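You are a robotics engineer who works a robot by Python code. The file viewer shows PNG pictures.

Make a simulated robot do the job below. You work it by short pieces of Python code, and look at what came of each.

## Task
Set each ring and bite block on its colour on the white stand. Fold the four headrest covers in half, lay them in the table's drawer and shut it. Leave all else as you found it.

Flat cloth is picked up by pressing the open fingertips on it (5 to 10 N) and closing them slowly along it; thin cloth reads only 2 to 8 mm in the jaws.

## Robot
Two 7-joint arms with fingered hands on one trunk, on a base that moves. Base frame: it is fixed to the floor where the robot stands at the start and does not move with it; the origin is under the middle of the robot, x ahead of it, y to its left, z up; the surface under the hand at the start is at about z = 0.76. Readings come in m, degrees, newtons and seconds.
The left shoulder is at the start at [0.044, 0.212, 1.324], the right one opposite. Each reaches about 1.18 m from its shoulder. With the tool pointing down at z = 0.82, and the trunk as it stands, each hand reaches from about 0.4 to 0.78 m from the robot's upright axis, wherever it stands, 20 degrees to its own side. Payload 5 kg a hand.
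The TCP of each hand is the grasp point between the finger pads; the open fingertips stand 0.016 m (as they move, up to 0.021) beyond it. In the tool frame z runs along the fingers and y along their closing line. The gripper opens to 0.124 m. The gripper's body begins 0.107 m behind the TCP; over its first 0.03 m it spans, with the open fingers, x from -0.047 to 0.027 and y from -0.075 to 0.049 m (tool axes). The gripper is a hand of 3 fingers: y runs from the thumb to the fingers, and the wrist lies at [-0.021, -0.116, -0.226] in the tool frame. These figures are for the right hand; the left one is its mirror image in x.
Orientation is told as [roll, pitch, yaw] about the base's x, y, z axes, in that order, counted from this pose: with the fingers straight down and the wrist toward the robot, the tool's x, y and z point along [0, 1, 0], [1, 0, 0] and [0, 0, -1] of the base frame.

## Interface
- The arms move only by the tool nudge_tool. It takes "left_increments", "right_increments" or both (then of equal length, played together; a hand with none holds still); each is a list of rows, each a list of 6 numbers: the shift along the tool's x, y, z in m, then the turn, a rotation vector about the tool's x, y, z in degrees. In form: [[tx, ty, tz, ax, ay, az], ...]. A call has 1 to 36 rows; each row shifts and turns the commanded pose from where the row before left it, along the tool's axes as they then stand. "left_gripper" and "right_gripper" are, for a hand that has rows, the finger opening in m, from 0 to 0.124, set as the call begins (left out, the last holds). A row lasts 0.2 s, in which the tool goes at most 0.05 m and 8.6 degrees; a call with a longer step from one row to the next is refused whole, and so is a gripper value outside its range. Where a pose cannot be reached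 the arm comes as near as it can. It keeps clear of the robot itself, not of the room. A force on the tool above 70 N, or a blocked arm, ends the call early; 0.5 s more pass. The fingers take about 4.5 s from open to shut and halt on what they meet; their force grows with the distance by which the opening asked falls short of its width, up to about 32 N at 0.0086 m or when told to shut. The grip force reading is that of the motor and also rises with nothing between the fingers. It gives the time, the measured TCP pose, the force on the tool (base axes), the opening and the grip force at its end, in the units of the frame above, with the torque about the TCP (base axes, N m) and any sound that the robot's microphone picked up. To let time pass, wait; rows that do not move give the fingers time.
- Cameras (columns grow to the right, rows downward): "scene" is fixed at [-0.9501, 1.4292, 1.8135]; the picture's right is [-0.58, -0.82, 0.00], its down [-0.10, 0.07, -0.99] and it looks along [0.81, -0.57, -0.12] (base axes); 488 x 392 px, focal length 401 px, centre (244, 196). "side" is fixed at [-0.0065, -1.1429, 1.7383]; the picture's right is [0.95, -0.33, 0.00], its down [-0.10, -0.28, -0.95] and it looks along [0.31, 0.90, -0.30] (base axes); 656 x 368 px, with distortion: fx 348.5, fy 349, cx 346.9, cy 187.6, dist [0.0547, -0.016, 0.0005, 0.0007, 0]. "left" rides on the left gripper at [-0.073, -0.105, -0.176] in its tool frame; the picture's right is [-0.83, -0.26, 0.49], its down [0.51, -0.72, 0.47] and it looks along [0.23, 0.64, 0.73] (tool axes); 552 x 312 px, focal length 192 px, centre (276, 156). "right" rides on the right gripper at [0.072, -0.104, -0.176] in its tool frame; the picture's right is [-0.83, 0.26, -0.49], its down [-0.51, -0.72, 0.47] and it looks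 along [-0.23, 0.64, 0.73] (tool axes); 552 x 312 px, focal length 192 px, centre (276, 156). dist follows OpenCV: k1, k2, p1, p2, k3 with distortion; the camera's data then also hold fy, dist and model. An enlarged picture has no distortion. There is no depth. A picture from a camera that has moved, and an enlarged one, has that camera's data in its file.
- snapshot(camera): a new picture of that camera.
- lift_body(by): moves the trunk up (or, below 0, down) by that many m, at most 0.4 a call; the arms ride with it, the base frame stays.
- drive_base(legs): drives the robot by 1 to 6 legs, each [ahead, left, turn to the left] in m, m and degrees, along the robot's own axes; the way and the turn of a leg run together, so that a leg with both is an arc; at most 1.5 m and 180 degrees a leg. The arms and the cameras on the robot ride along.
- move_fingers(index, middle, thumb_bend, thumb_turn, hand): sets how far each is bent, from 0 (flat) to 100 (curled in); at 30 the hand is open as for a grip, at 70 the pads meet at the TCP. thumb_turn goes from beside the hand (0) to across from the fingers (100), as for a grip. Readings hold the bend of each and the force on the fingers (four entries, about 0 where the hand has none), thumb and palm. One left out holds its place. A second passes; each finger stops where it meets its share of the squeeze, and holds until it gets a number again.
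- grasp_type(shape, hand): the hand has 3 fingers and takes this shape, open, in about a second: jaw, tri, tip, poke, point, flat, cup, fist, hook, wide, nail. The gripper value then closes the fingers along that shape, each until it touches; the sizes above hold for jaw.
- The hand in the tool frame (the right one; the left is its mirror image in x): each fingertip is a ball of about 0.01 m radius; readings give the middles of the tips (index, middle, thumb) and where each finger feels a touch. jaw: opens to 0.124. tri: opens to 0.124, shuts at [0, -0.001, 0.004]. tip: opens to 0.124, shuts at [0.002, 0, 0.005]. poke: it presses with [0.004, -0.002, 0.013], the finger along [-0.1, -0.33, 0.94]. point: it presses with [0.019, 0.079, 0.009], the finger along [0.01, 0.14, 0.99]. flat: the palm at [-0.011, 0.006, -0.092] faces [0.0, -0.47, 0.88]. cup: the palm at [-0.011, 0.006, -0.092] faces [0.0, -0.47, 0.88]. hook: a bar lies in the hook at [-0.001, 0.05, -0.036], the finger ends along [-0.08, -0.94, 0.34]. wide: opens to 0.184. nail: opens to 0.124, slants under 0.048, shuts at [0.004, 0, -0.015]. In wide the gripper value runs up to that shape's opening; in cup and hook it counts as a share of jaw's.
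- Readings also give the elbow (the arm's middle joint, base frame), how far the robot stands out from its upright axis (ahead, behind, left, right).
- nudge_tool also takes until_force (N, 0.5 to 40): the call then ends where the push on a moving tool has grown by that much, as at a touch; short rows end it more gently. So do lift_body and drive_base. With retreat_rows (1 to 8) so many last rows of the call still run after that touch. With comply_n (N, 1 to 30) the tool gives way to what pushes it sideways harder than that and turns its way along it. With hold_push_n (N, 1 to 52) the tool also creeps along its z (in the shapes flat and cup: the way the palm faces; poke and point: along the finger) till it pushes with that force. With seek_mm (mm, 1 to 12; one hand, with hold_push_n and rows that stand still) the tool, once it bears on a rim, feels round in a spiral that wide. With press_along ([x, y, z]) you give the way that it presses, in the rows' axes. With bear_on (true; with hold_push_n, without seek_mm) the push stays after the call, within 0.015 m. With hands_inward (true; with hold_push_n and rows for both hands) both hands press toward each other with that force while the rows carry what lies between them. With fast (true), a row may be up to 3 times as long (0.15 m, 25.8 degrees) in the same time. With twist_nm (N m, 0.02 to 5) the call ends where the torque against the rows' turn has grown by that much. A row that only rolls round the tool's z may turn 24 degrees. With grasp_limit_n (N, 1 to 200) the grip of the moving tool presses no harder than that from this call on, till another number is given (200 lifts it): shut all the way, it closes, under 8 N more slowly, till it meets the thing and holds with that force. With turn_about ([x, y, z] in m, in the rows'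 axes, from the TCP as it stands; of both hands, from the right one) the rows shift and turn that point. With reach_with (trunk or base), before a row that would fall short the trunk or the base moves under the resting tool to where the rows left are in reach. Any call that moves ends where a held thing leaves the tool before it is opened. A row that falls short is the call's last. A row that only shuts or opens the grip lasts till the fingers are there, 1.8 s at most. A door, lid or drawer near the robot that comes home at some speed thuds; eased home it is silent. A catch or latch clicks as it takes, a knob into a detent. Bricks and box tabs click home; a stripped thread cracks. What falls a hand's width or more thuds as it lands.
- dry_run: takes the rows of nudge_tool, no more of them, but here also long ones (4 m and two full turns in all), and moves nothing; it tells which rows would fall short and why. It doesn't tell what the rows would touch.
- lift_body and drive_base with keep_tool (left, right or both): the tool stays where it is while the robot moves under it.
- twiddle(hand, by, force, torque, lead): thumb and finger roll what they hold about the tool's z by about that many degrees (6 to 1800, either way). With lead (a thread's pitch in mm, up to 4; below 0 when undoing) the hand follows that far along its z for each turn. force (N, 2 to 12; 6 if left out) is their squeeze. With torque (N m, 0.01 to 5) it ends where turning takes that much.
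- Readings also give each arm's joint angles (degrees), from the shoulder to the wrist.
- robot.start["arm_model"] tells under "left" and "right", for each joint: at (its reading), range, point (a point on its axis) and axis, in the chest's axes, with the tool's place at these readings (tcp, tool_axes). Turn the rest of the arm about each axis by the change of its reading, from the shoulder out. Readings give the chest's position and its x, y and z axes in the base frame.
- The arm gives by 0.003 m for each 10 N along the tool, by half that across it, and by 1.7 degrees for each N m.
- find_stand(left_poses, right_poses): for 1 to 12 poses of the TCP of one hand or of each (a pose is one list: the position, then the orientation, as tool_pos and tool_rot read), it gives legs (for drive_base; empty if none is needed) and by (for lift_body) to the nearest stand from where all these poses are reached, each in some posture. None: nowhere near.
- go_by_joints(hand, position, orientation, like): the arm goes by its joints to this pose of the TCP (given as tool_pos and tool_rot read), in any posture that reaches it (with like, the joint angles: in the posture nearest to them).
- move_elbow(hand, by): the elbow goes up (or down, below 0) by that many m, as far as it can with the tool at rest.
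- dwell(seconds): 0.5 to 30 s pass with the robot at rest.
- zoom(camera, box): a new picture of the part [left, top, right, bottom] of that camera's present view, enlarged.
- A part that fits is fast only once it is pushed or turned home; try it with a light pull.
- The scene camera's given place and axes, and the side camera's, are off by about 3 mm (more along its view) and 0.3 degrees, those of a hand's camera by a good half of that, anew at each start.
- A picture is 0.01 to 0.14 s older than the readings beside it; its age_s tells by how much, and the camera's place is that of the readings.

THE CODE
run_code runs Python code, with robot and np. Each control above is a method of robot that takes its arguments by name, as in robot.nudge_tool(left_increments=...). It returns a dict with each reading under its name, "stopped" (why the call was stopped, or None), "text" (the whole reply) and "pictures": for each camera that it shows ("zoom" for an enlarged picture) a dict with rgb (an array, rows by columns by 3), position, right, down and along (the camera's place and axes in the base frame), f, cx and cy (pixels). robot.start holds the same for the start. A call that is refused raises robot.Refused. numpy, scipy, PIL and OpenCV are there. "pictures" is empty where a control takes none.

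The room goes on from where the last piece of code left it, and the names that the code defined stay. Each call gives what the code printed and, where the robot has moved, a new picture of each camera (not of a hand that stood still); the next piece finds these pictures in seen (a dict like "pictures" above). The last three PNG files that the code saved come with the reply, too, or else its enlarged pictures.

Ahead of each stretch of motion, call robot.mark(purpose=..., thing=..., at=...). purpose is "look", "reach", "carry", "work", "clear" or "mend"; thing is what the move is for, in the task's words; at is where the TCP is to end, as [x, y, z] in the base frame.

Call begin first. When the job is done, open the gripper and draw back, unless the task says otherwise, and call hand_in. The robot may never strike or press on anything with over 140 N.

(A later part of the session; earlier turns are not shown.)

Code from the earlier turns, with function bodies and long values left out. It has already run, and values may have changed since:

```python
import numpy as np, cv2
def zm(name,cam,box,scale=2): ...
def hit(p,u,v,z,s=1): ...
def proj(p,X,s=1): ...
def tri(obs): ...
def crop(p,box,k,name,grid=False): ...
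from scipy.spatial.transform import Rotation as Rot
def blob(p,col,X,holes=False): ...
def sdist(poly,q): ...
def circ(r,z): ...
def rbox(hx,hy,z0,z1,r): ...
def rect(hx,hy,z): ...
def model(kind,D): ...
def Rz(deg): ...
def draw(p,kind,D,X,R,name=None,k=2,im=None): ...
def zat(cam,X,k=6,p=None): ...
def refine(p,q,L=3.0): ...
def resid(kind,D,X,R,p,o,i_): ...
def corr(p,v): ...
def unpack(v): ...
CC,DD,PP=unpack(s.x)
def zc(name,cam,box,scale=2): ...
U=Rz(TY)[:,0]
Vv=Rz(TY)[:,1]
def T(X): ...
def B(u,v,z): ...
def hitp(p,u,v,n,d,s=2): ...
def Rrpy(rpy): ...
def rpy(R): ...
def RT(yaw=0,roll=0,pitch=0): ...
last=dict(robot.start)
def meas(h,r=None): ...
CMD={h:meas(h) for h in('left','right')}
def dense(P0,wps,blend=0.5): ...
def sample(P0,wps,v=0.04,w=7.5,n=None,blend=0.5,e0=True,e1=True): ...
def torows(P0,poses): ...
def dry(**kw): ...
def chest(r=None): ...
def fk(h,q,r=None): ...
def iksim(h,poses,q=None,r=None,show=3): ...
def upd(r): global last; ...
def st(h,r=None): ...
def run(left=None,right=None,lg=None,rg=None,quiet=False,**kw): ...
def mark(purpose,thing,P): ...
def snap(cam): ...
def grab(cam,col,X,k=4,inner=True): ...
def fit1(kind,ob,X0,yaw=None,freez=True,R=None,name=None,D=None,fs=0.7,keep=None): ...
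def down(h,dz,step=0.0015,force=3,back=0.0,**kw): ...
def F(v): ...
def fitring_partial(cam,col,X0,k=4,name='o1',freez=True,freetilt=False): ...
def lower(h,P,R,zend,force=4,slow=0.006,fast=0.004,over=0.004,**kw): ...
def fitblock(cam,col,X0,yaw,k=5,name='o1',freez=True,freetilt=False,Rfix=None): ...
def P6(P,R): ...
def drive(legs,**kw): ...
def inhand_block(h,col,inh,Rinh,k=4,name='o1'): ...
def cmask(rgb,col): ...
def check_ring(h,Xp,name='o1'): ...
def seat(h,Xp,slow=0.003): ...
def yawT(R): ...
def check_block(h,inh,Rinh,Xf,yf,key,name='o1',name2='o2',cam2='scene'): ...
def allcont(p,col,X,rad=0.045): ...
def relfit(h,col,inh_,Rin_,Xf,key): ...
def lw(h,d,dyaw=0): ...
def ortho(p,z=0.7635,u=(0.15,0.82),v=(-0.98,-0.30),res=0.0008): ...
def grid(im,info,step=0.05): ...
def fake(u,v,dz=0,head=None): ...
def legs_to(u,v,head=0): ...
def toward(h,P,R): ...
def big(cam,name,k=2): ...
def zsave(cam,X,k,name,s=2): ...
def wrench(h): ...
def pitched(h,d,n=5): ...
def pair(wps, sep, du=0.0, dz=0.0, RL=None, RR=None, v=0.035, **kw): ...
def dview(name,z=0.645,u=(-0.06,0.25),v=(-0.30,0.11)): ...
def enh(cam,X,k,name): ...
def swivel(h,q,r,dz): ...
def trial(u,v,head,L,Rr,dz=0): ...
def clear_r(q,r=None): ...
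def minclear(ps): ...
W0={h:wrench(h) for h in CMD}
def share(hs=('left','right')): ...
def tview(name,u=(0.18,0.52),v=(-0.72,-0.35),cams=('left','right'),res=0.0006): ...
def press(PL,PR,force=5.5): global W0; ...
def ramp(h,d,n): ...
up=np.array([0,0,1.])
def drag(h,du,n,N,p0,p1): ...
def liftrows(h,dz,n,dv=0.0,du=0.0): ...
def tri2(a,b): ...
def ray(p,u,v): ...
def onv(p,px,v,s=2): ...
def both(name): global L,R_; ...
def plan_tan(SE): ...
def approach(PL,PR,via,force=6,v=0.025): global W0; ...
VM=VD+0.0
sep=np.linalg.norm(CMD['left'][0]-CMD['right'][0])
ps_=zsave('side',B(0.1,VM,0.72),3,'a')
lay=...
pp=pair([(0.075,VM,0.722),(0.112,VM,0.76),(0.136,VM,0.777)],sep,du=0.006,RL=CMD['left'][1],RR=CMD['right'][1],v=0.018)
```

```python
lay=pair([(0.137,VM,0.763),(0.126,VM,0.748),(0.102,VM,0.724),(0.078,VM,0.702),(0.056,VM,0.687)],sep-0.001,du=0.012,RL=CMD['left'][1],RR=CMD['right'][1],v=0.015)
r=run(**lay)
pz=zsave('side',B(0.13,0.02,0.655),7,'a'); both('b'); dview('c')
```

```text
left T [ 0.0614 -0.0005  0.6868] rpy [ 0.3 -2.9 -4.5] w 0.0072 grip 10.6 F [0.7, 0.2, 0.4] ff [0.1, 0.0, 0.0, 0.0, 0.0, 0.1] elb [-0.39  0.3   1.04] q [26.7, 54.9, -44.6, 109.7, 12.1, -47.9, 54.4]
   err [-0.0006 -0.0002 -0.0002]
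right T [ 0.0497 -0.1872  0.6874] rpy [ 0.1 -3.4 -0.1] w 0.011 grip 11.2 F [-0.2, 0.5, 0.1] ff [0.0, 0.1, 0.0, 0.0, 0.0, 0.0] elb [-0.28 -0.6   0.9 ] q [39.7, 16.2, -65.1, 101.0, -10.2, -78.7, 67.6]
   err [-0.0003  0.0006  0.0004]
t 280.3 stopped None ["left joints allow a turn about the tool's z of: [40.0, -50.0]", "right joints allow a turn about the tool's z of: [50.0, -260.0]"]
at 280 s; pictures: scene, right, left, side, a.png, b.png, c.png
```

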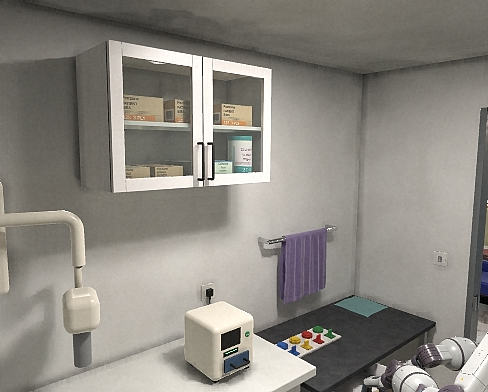

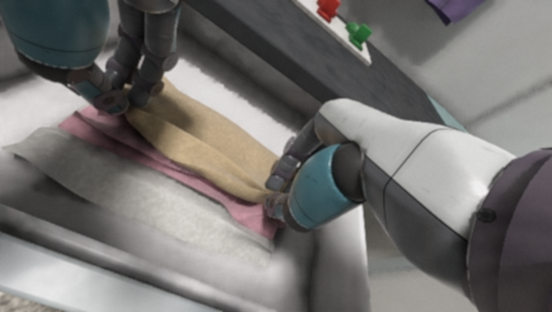

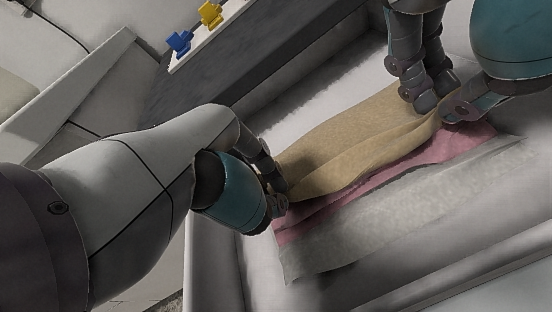

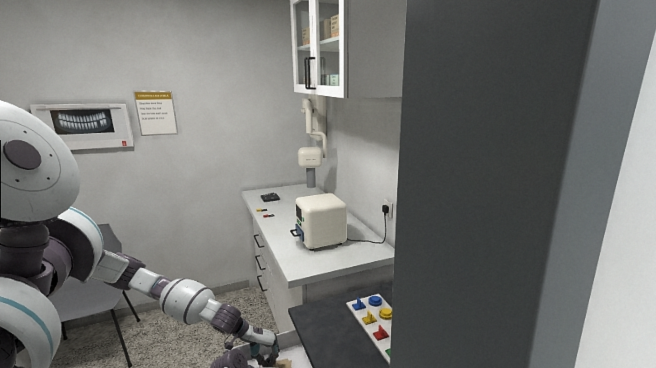

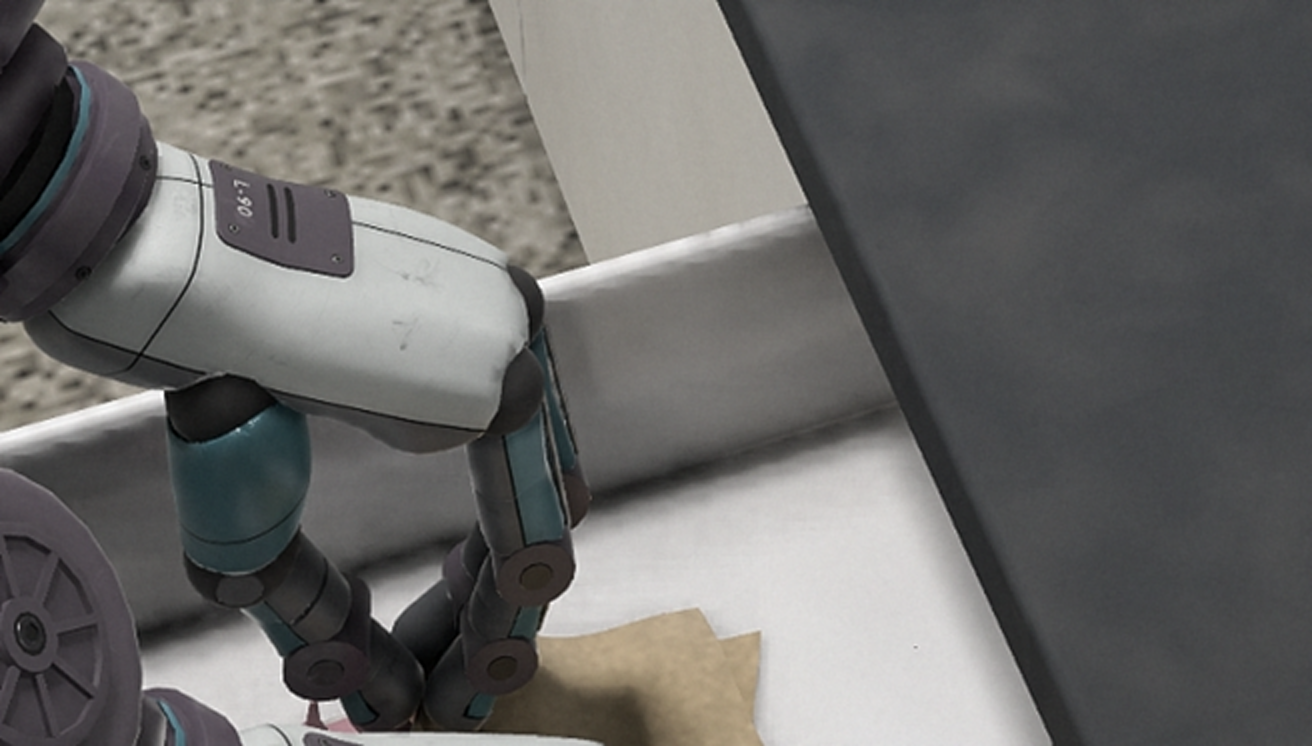

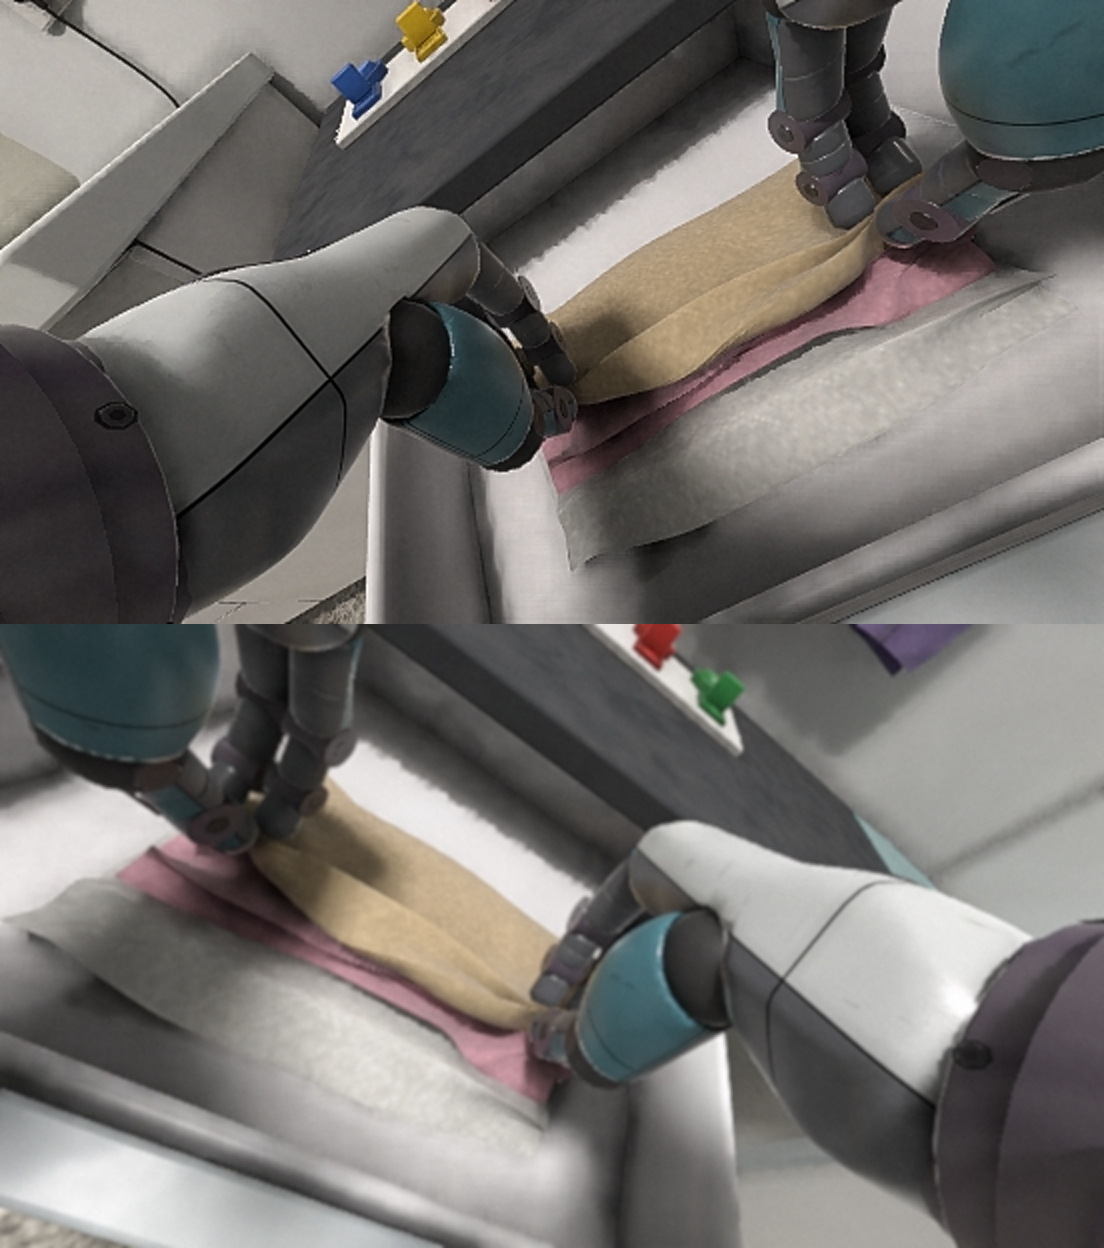

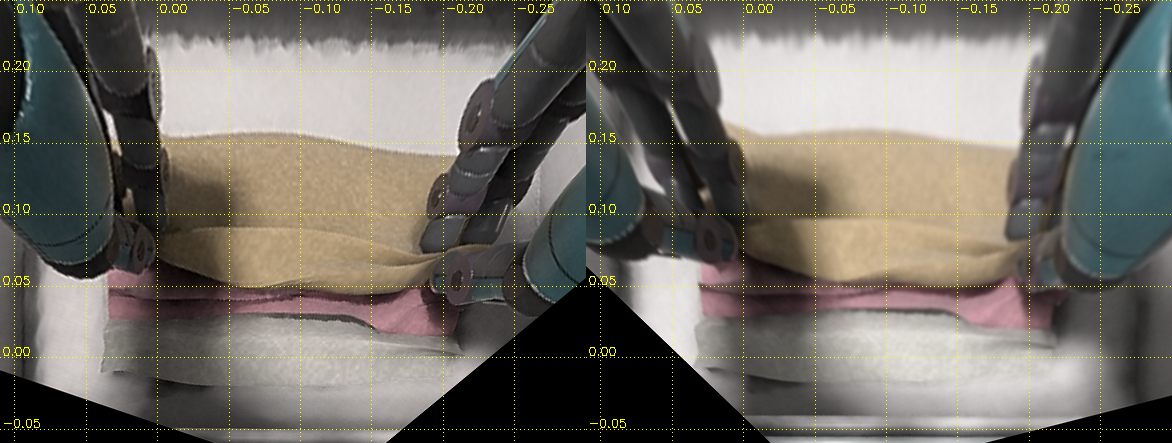

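```python
mark('clear','tan headrest cover',B(0.11,VM-0.04,0.85))
rel={h:sample(CMD[h],[(CMD[h][0]-0.010*U,CMD[h][1])],n=6) for h in CMD}
r=run(**rel,lg=0.03,rg=0.03,quiet=True)
both('a')
pp=pair([(0.034,VM,0.692,3),(0.034,VM,0.725,3),(0.07,VM-0.01,0.80,3),(0.11,VM-0.045,0.85,3)],0.19,du=0.006,RL=CMD['left'][1],RR=CMD['right'][1],v=0.02)
r=run(**pp)
dview('c'); both('b')
```

```text
t 282.0 stopped None ["left joints allow a turn about the tool's z of: [40.0, -60.0]", "right joints allow a turn about the tool's z of: [50.0, -260.0]"]
left T [ 0.1124 -0.0437  0.85  ] rpy [-0.1  0.1 -4.3] w 0.0274 grip 0.0 F [-0.7, 0.2, 0.2] ff [0.1, 0.0, 0.0, 0.0, 0.1, 0.0] elb [-0.32  0.3   1.06] q [41.6, 54.5, -42.7, 119.1, 28.8, -68.1, 48.2]
   err [-0.0006  0.0003  0.    ]
right T [ 0.1059 -0.2341  0.8504] rpy [ 0.2  0.1 -0. ] w 0.0293 grip 0.1 F [-0.1, 0.2, -0.3] ff [0.0, 0.1, 0.0, 0.0, 0.0, 0.0] elb [-0.21 -0.63  0.94] q [49.1, 18.6, -55.5, 112.0, 5.8, -93.1, 57.7]
   err [-0.0011 -0.0001  0.0004]
t 284.8 stopped None ["left joints allow a turn about the tool's z of: [220.0, -50.0]", "right joints allow a turn about the tool's z of: [50.0, -250.0]"]
at 285 s; pictures: scene, right, left, side, a.png, c.png, b.png
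```

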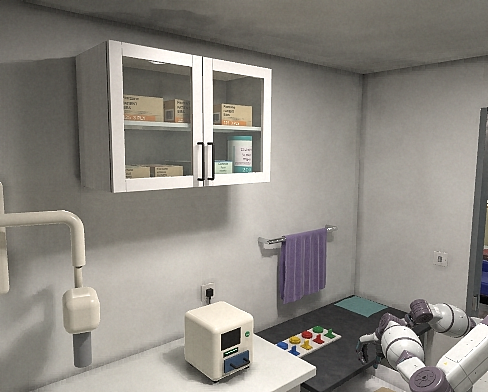

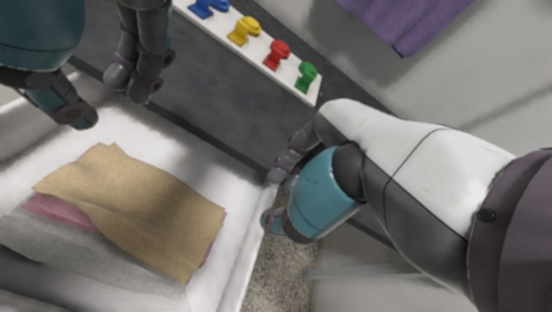

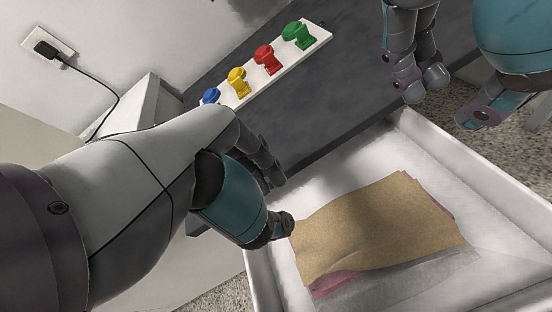

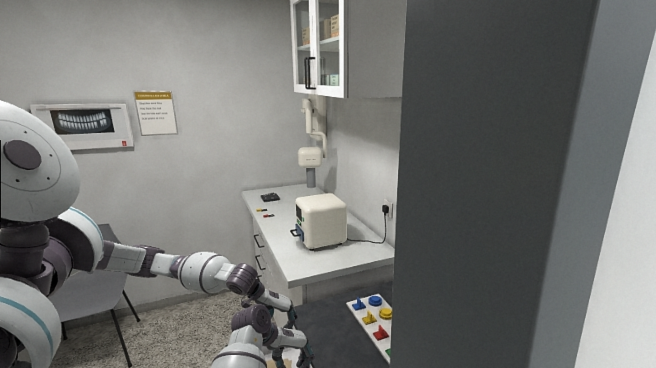

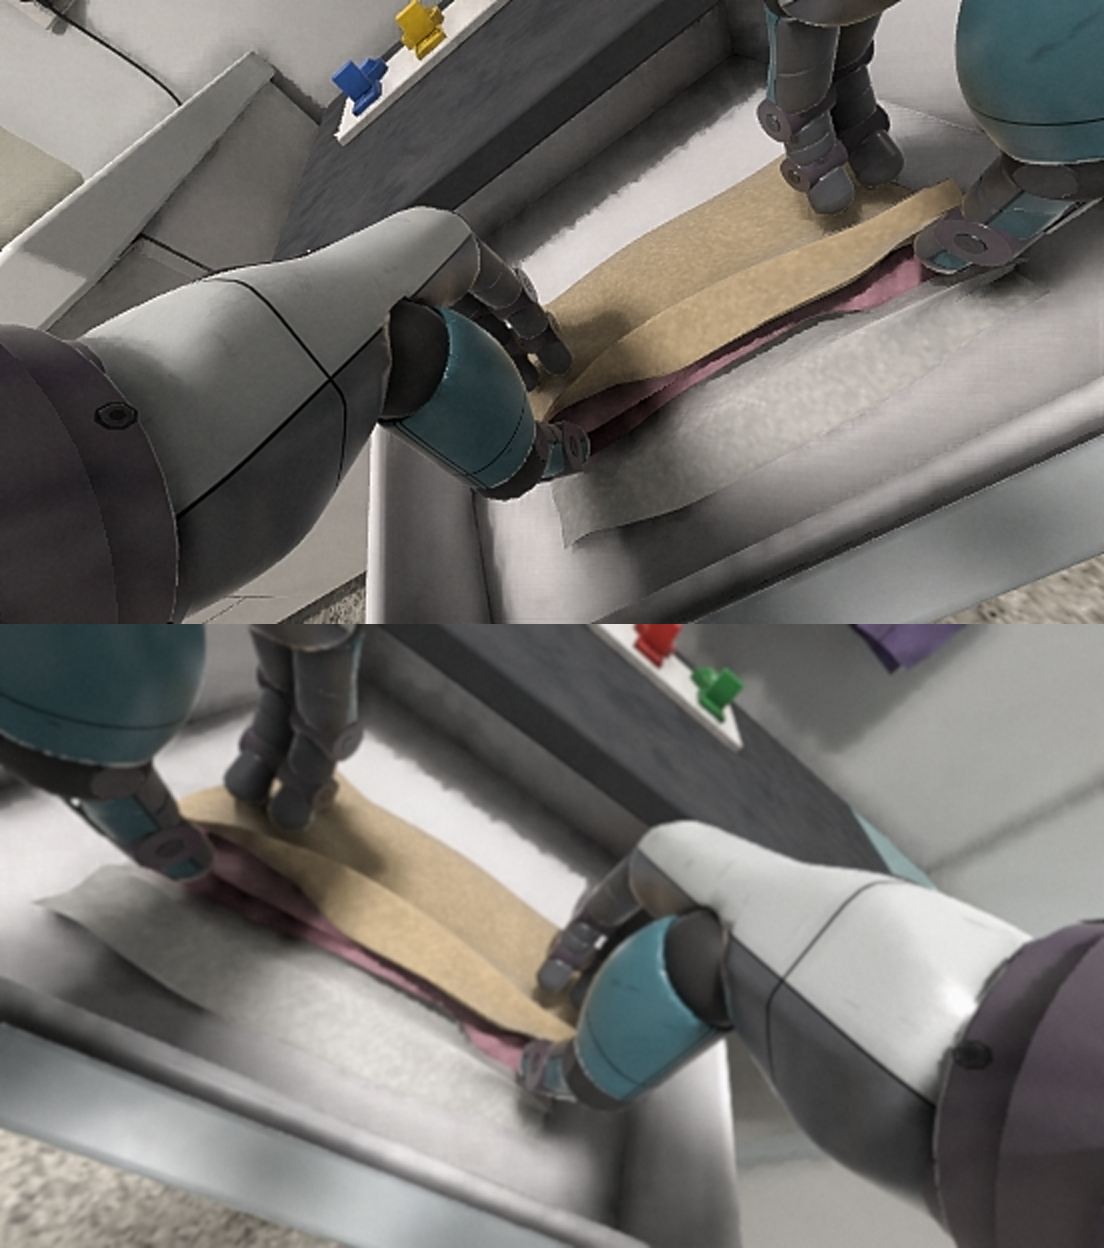

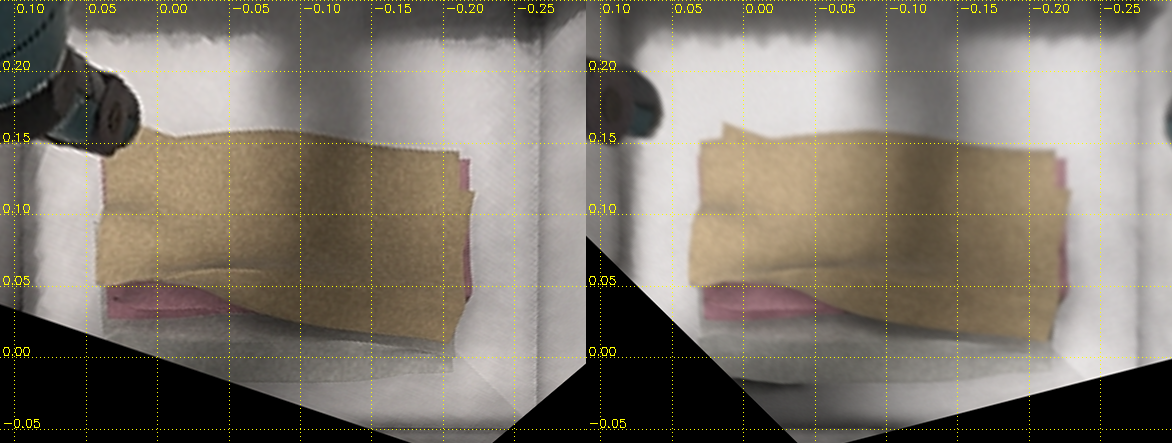

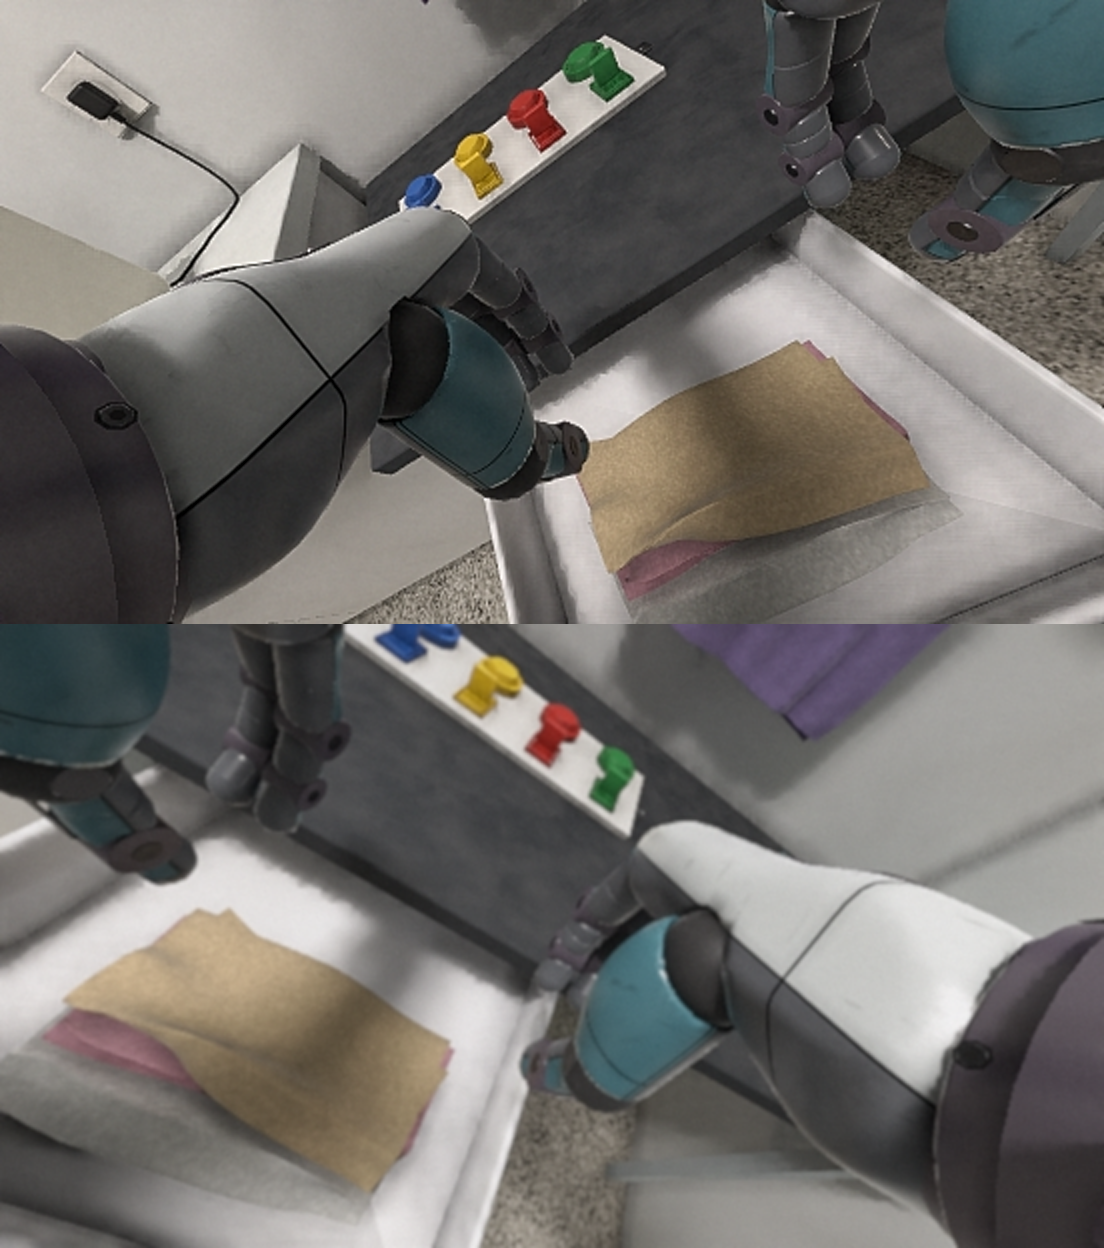

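```python
bx=T(np.array(last['robot x, y, heading'][:2]+[0])); print(bx,last['robot x, y, heading'])
def plan_teal(SE,dvs=0.225):
    sh=B(*(SE-bx))
    Lw=sample(CMD['left'],[(B(0.555,-0.245,0.87)-sh,RT(-3))],v=0.04)
    Rw=sample(CMD['right'],[(B(0.2,-0.36,0.86),RT(0)),(B(0.605,-0.68,0.825)-sh,RT(-1))],v=0.04)
    Lw=sample(CMD['left'],[(B(0.555,-0.245,0.87)-sh,RT(-3))],n=len(Rw))
    R2=sample(Rw[-1],[(B(0.633,-0.68,0.776)-sh,RT(-1))],n=3)+[(B(0.633,-0.68+dvs*t,0.776)-sh,RT(-1)) for t in(0.5,1)]+[(B(0.639,-0.875+dvs,0.776)-sh,RT(0)),(B(0.58,-0.875+dvs+0.02,0.925)-sh,RT(0))]
    L2=[Lw[-1]]*5+[(B(0.639,-0.683+dvs,0.776)-sh,RT(-4.5)),(B(0.58,-0.683+dvs+0.02,0.925)-sh,RT(-4.5))]
    print(len(Rw),dry(left=Lw+L2,right=Rw+R2)['text'].split('\n')[0])
    for h,ps in(('left',Lw+L2),('right',Rw+R2)):
        q=np.array(last[h+'_joint angles'],float)
        for k,P in enumerate(ps):
            q=iksim(h,[P],q=q,show=0)
            if k>=len(Rw)-1 and (h=='right' or k>len(Rw)+4): print(h,T(P[0]+sh).round(2),q.round(0),T(fk(h,q)[2][3]+sh).round(2))
    return Lw,Rw
for v_ in(-0.345,): Lw,Rw=plan_teal(np.array([-0.28,v_,0]))
```

```text
[-0.5049 -0.2899  0.    ] [-0.4765, -0.3345, 5.0]
14 every row is in reach
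left [ 0.64 -0.46  0.78] [ 72.  -2. -55.  44.  18. -55.  41.] [ 0.16 -0.18  1.06]
left [ 0.58 -0.44  0.92] [ 72.   8. -53.  75.  20. -78.  44.] [ 0.16 -0.1   1.06]
right [ 0.61 -0.68  0.82] [ 62.  35. -41.  71.  36. -58.  23.] [ 0.06 -0.81  1.05]
right [ 0.61 -0.68  0.81] [ 62.  33. -41.  68.  36. -56.  22.] [ 0.07 -0.8   1.05]
right [ 0.63 -0.68  0.79] [ 63.  31. -42.  62.  36. -53.  20.] [ 0.08 -0.79  1.05]
right [ 0.63 -0.68  0.78] [ 64.  30. -42.  59.  37. -52.  19.] [ 0.08 -0.78  1.05]
right [ 0.63 -0.57  0.78] [ 64.  24. -45.  62.  28. -56.  28.] [ 0.1  -0.73  1.03]
right [ 0.63 -0.46  0.78] [ 65.  16. -47.  61.  21. -59.  36.] [ 0.12 -0.67  1.03]
right [ 0.64 -0.65  0.78] [ 65.  28. -43.  59.  36. -52.  20.] [ 0.09 -0.76  1.05]
right [ 0.58 -0.63  0.92] [ 65.  37. -41.  84.  37. -70.  29.] [ 0.07 -0.83  1.07]
at 285 s; pictures: scene, side
```

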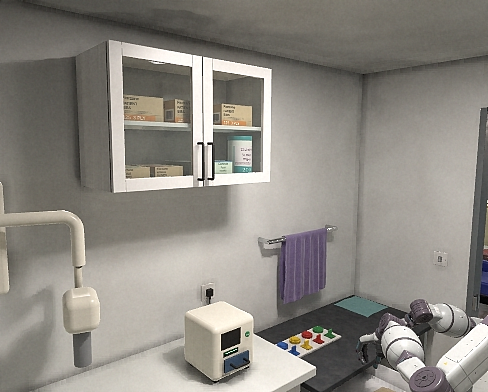

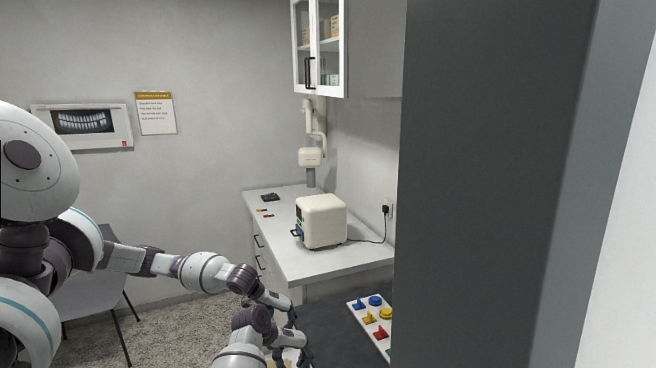

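```python
SE=np.array([-0.28,-0.345,0])
mark('reach','teal headrest cover',B(0.633,-0.68,0.776))
r=run(left=Lw,right=Rw,lg=0.072,rg=0.10,grasp_limit_n=200)
e=T(np.array(last['right_elbow']))+SE-bx; print('elbow after the drive',e.round(3))
if e[1]>-0.845:
    r=drive(legs_to(SE[0],SE[1],0))
    tview('a',u=(0.46,0.80),v=(-0.95,-0.58),cams=('right','scene')); zsave('scene',B(0.62,-0.6,0.83),4,'c')
```

```text
left T [ 0.3292 -0.1896  0.8691] rpy [-0.2  0.  -3.1] w 0.0707 grip 0.1 F [-0.2, 0.1, 0.0] ff [0.0, 0.0, 0.0, 0.0, 0.0, 0.0] elb [-0.13  0.11  1.03] q [63.3, 26.3, -48.7, 86.3, 26.1, -71.9, 39.7]
   err [-0.001   0.0003 -0.0009]
right T [ 0.3796 -0.6248  0.8248] rpy [ 0.4  0.1 -0.9] w 0.1015 grip 0.2 F [0.0, 0.3, -0.3] ff [0.0, 0.1, 0.0, 0.0, 0.1, 0.0] elb [-0.17 -0.76  1.05] q [61.7, 34.6, -40.0, 70.8, 36.7, -58.3, 22.3]
   err [-0.0005  0.0002 -0.0002]
t 288.1 stopped None ["left joints allow a turn about the tool's z of: [130.0, -80.0]", "right joints allow a turn about the tool's z of: [110.0, -80.0]"]
elbow after the drive [ 0.06  -0.811  1.05 ]
left T [ 0.5575 -0.2397  0.8704] rpy [ 0.   0.  -2.7] w 0.0707 grip 0.1 F [0.3, 0.1, 0.4] ff [0.0, 0.1, 0.0, 0.1, 0.0, 0.1] elb [0.1  0.05 1.03] q [63.4, 26.2, -48.8, 86.3, 25.9, -72.1, 39.7]
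right T [ 0.6107 -0.6738  0.8255] rpy [ 0.1 -0.1 -0.5] w 0.1015 grip 0.0 F [0.2, 0.0, 0.2] ff [0.1, 0.1, 0.0, 0.0, 0.0, 0.0] elb [ 0.07 -0.81  1.05] q [61.6, 34.6, -40.1, 70.9, 36.2, -58.2, 22.5]
None [-0.2469, -0.3703, 5.1] [0.98, 0.26, 0.49, 0.56] 290.5
at 290 s; pictures: scene, right, left, side, a.png, c.png
```

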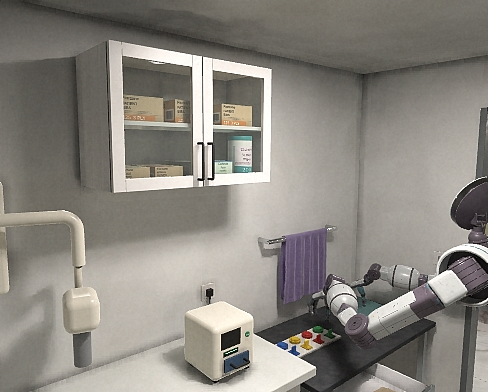

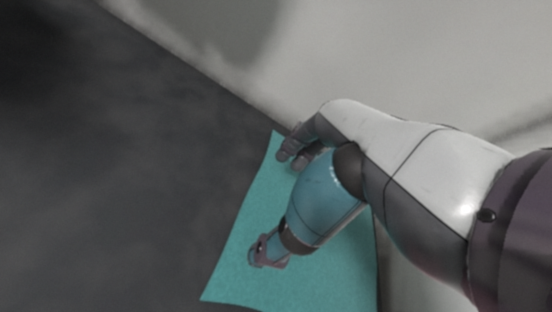

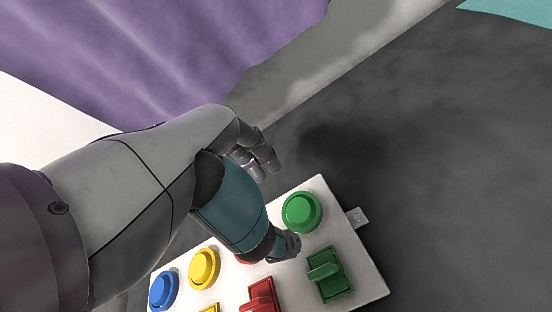

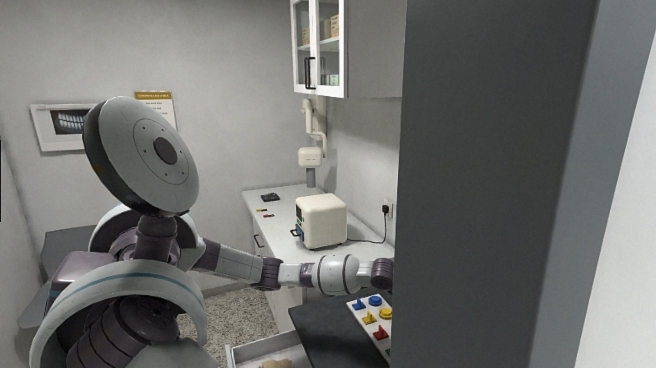

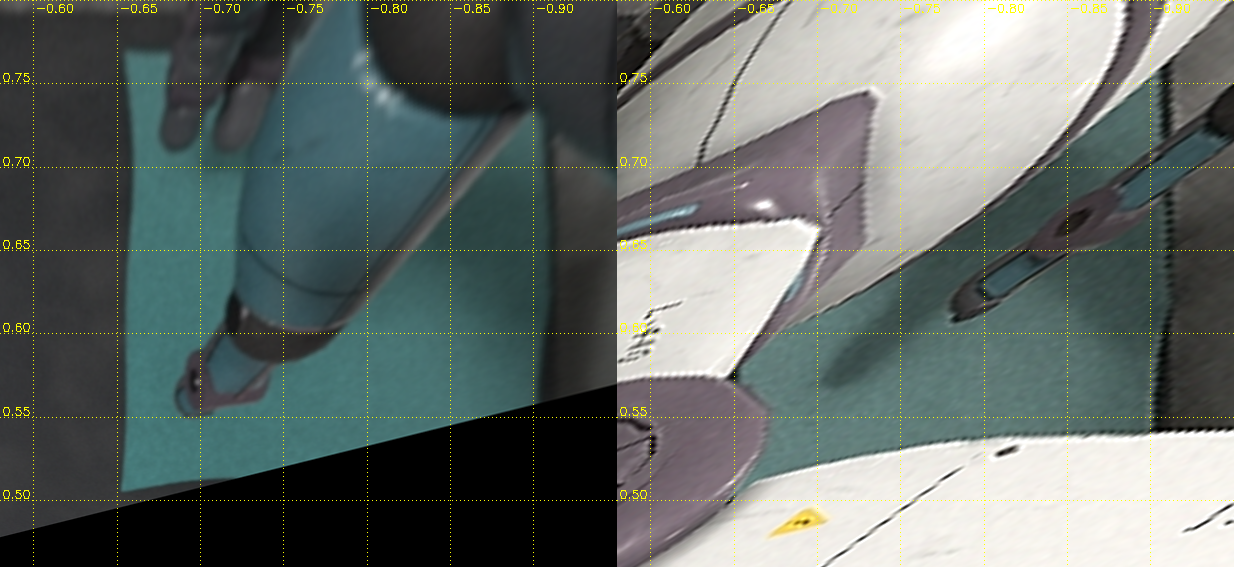

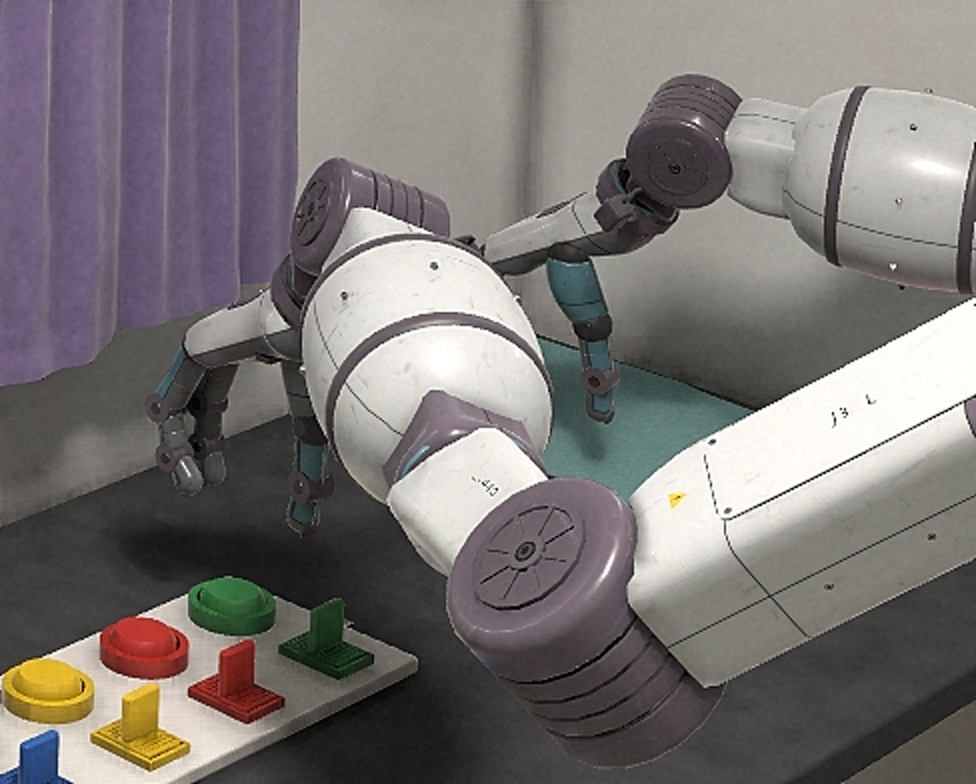

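```python
RRp=RT(0,0,-0.3); PR=B(0.637,-0.684,0.780)
r=run(right=sample(CMD['right'],[(PR+B(-0.008,0,0.018),RRp),(PR+0.006*up,RRp),(PR,RRp)],v=0.022))
W0['right']=wrench('right')
r=run(right=[CMD['right']]*4,hold_push_n=5)
share(('right',))
```

```text
right T [ 0.6377 -0.6843  0.7802] rpy [-0.2 -0.4  0. ] w 0.1015 grip 0.1 F [-0.4, 0.0, 0.0] ff [0.0, 0.0, 0.0, 0.0, 0.0, 0.0] elb [ 0.09 -0.78  1.05] q [63.2, 30.7, -40.6, 59.9, 36.9, -51.6, 17.1]
   err [ 0.0007 -0.0003  0.0002]
t 291.9 stopped None ["right joints allow a turn about the tool's z of: [90.0, -60.0]"]
right T [ 0.637  -0.6842  0.7753] rpy [-0.2 -0.5 -0. ] w 0.1015 grip 0.0 F [-0.3, 0.3, 5.1] ff [0.1, 0.1, 0.0, 0.0, 0.1, 0.0] elb [ 0.09 -0.78  1.05] q [63.0, 30.5, -40.6, 59.4, 36.7, -51.1, 17.0]
   err [ 0.     -0.0002 -0.0047]
t 292.8 stopped None ["right joints allow a turn about the tool's z of: [90.0, -50.0]"]
right F [0.1 0.3 5.1] tau [-0.11  0.13 -0.05] centre of pressure u,v -0.0259 -0.0222 [[0.008, 0.0594, 0.0049], [-0.0153, 0.0588, 0.0057], [-0.0005, -0.0609, 0.0039]]
at 293 s; pictures: scene, right, side
```

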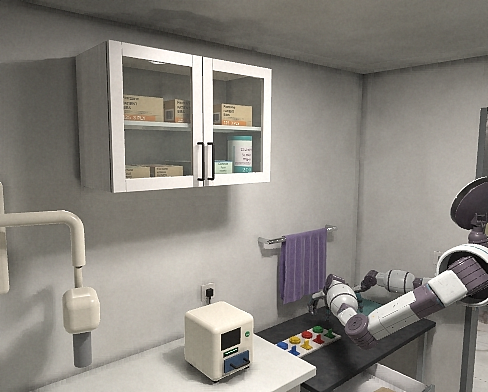

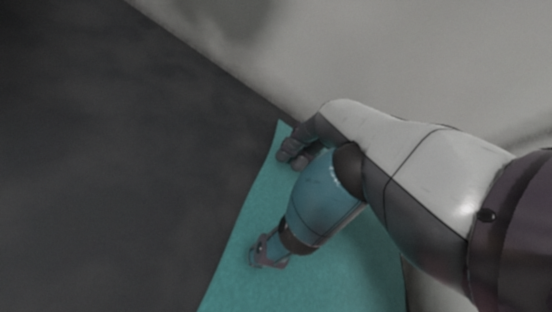

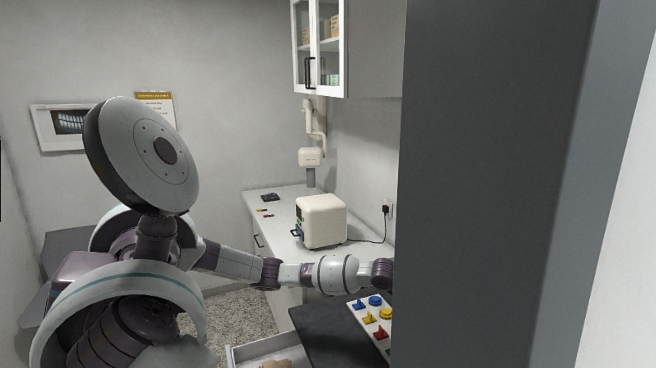

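```python
mark('carry','teal headrest cover',B(0.627,-0.435,0.776))
p,R=CMD['right']; Rq=Rot.from_rotvec(np.radians(0.25)*Vv).as_matrix()@R
ps=sample((p,Rq),[(p+B(-0.003,0.085,0),Rq)],v=0.013)
r=run(right=ps,hold_push_n=5); share(('right',))
tview('a',u=(0.46,0.80),v=(-0.90,-0.50),cams=('right','left'))
```

```text
right T [ 0.6346 -0.6003  0.7751] rpy [ 0.  -0.2 -0.1] w 0.0965 grip 2.9 F [0.4, -3.3, 5.4] ff [0.1, 1.0, 0.1, 0.0, 0.1, 0.0] elb [ 0.09 -0.74  1.03] q [62.5, 25.9, -41.5, 62.8, 30.0, -54.8, 24.1]
   err [ 0.0006 -0.0011 -0.0002]
t 295.1 stopped None ["right joints allow a turn about the tool's z of: [90.0, -60.0]"]
right F [ 0.5 -3.4  5.4] tau [-0.09  0.02 -0.03] centre of pressure u,v -0.0047 -0.0071 [[0.0083, 0.0546, 0.0055], [-0.0161, 0.0571, 0.0053], [-0.0016, -0.0569, 0.004]]
at 295 s; pictures: scene, right, side, a.png
```

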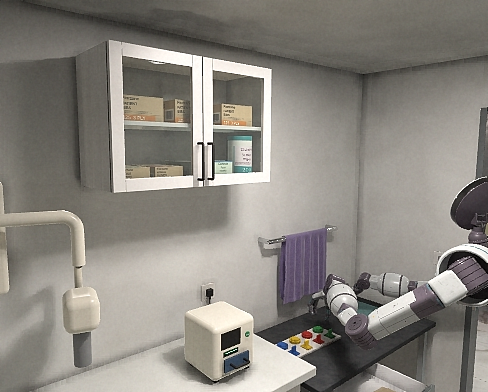

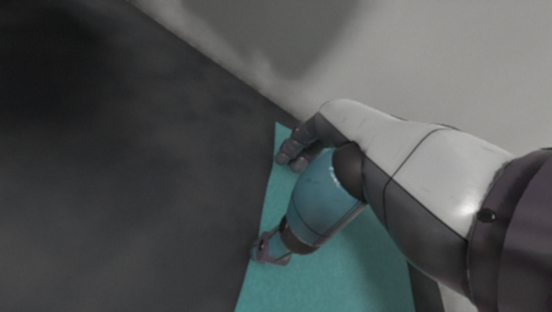

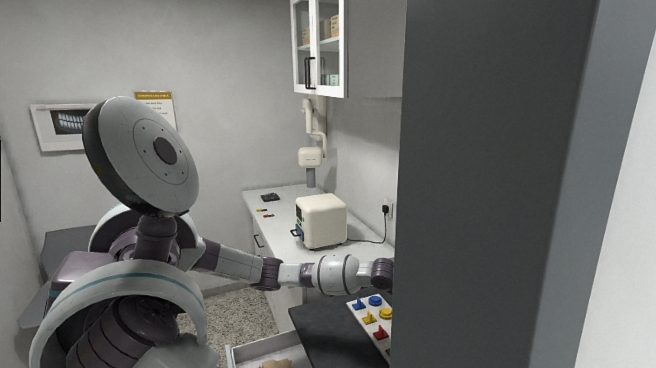

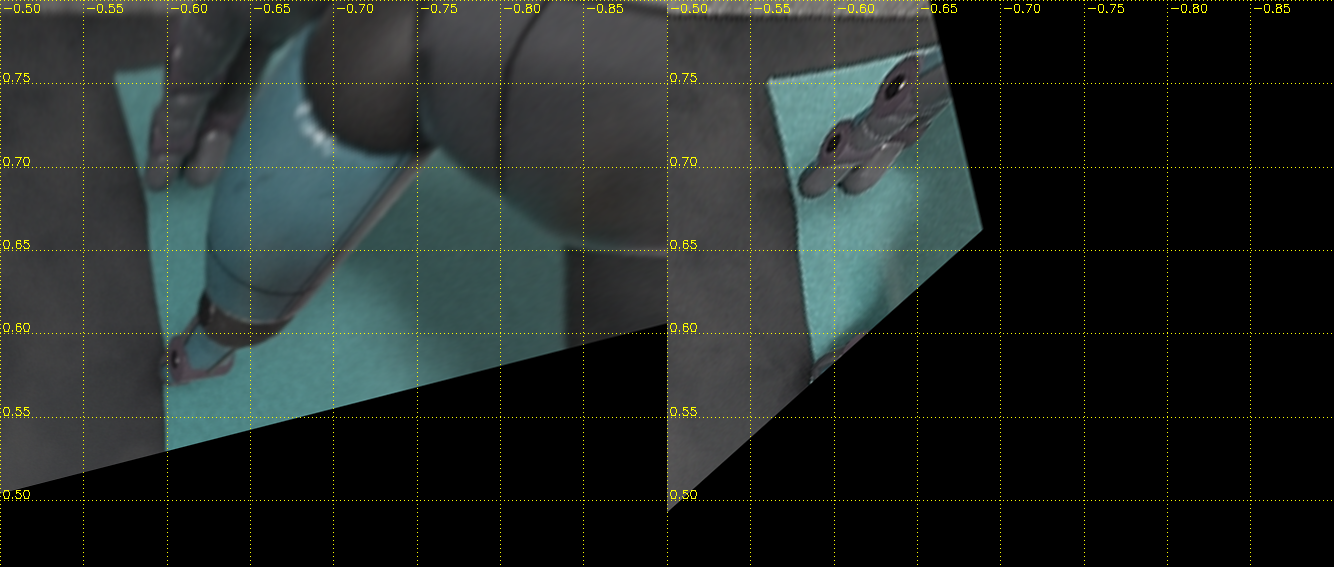

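```python
mark('mend','teal headrest cover',B(0.556,-0.442,0.779))
RRp=RT(2,0,3.0); PR=B(0.565,-0.618,0.7835)
p,R=CMD['right']
r=run(right=sample(CMD['right'],[(p+0.014*up+B(-0.008,-0.002,0),RT(0.5,0,1)),(PR+0.012*up+B(0.006,0,0),RRp),(PR+0.002*up,RRp)],v=0.02))
CMD['right']=meas('right'); W0['right']=wrench('right')
r=run(right=[CMD['right']]*4,hold_push_n=4); share(('right',))
tview('a',u=(0.46,0.80),v=(-0.90,-0.50),cams=('right','left'))
```

```text
right T [ 0.6078 -0.6063  0.7892] rpy [-0.   1.7  1.1] w 0.0977 grip 0.0 F [-0.1, -0.2, 0.4] ff [0.1, 0.0, 0.1, 0.1, 0.0, 0.0] elb [ 0.08 -0.77  1.03] q [60.8, 29.0, -40.9, 69.2, 32.1, -59.2, 23.9]
   err [0.0428 0.0117 0.0037]
t 296.2 stopped stopped in row 3 (right hand): the held thing left the tool; the commanded pose is now the measured one ["right joints allow a turn about the tool's z of: [110.0, -80.0]", 'stopped in row 3 (right hand): the held thing left the tool; the commanded pose is now the measured one']
right T [ 0.6075 -0.6064  0.7829] rpy [0.  1.8 1.1] w 0.0977 grip 0.1 F [-0.3, 0.1, 0.0] ff [0.0, 0.0, 0.0, 0.0, 0.1, 0.1] elb [ 0.08 -0.77  1.03] q [60.6, 28.7, -41.0, 68.5, 32.0, -58.6, 23.7]
   err [-0.0002 -0.0001 -0.0063]
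t 297.4 stopped None ["right joints allow a turn about the tool's z of: [100.0, -70.0]"]
right F [-0.2  0.3 -0.4] tau [-0.04 -0.06 -0.03] centre of pressure u,v -0.149 0.1002 [[0.0077, 0.0599, 0.0053], [-0.0165, 0.0598, 0.0048], [0.0, -0.0608, 0.0029]]
at 297 s; pictures: scene, right, side, a.png
```

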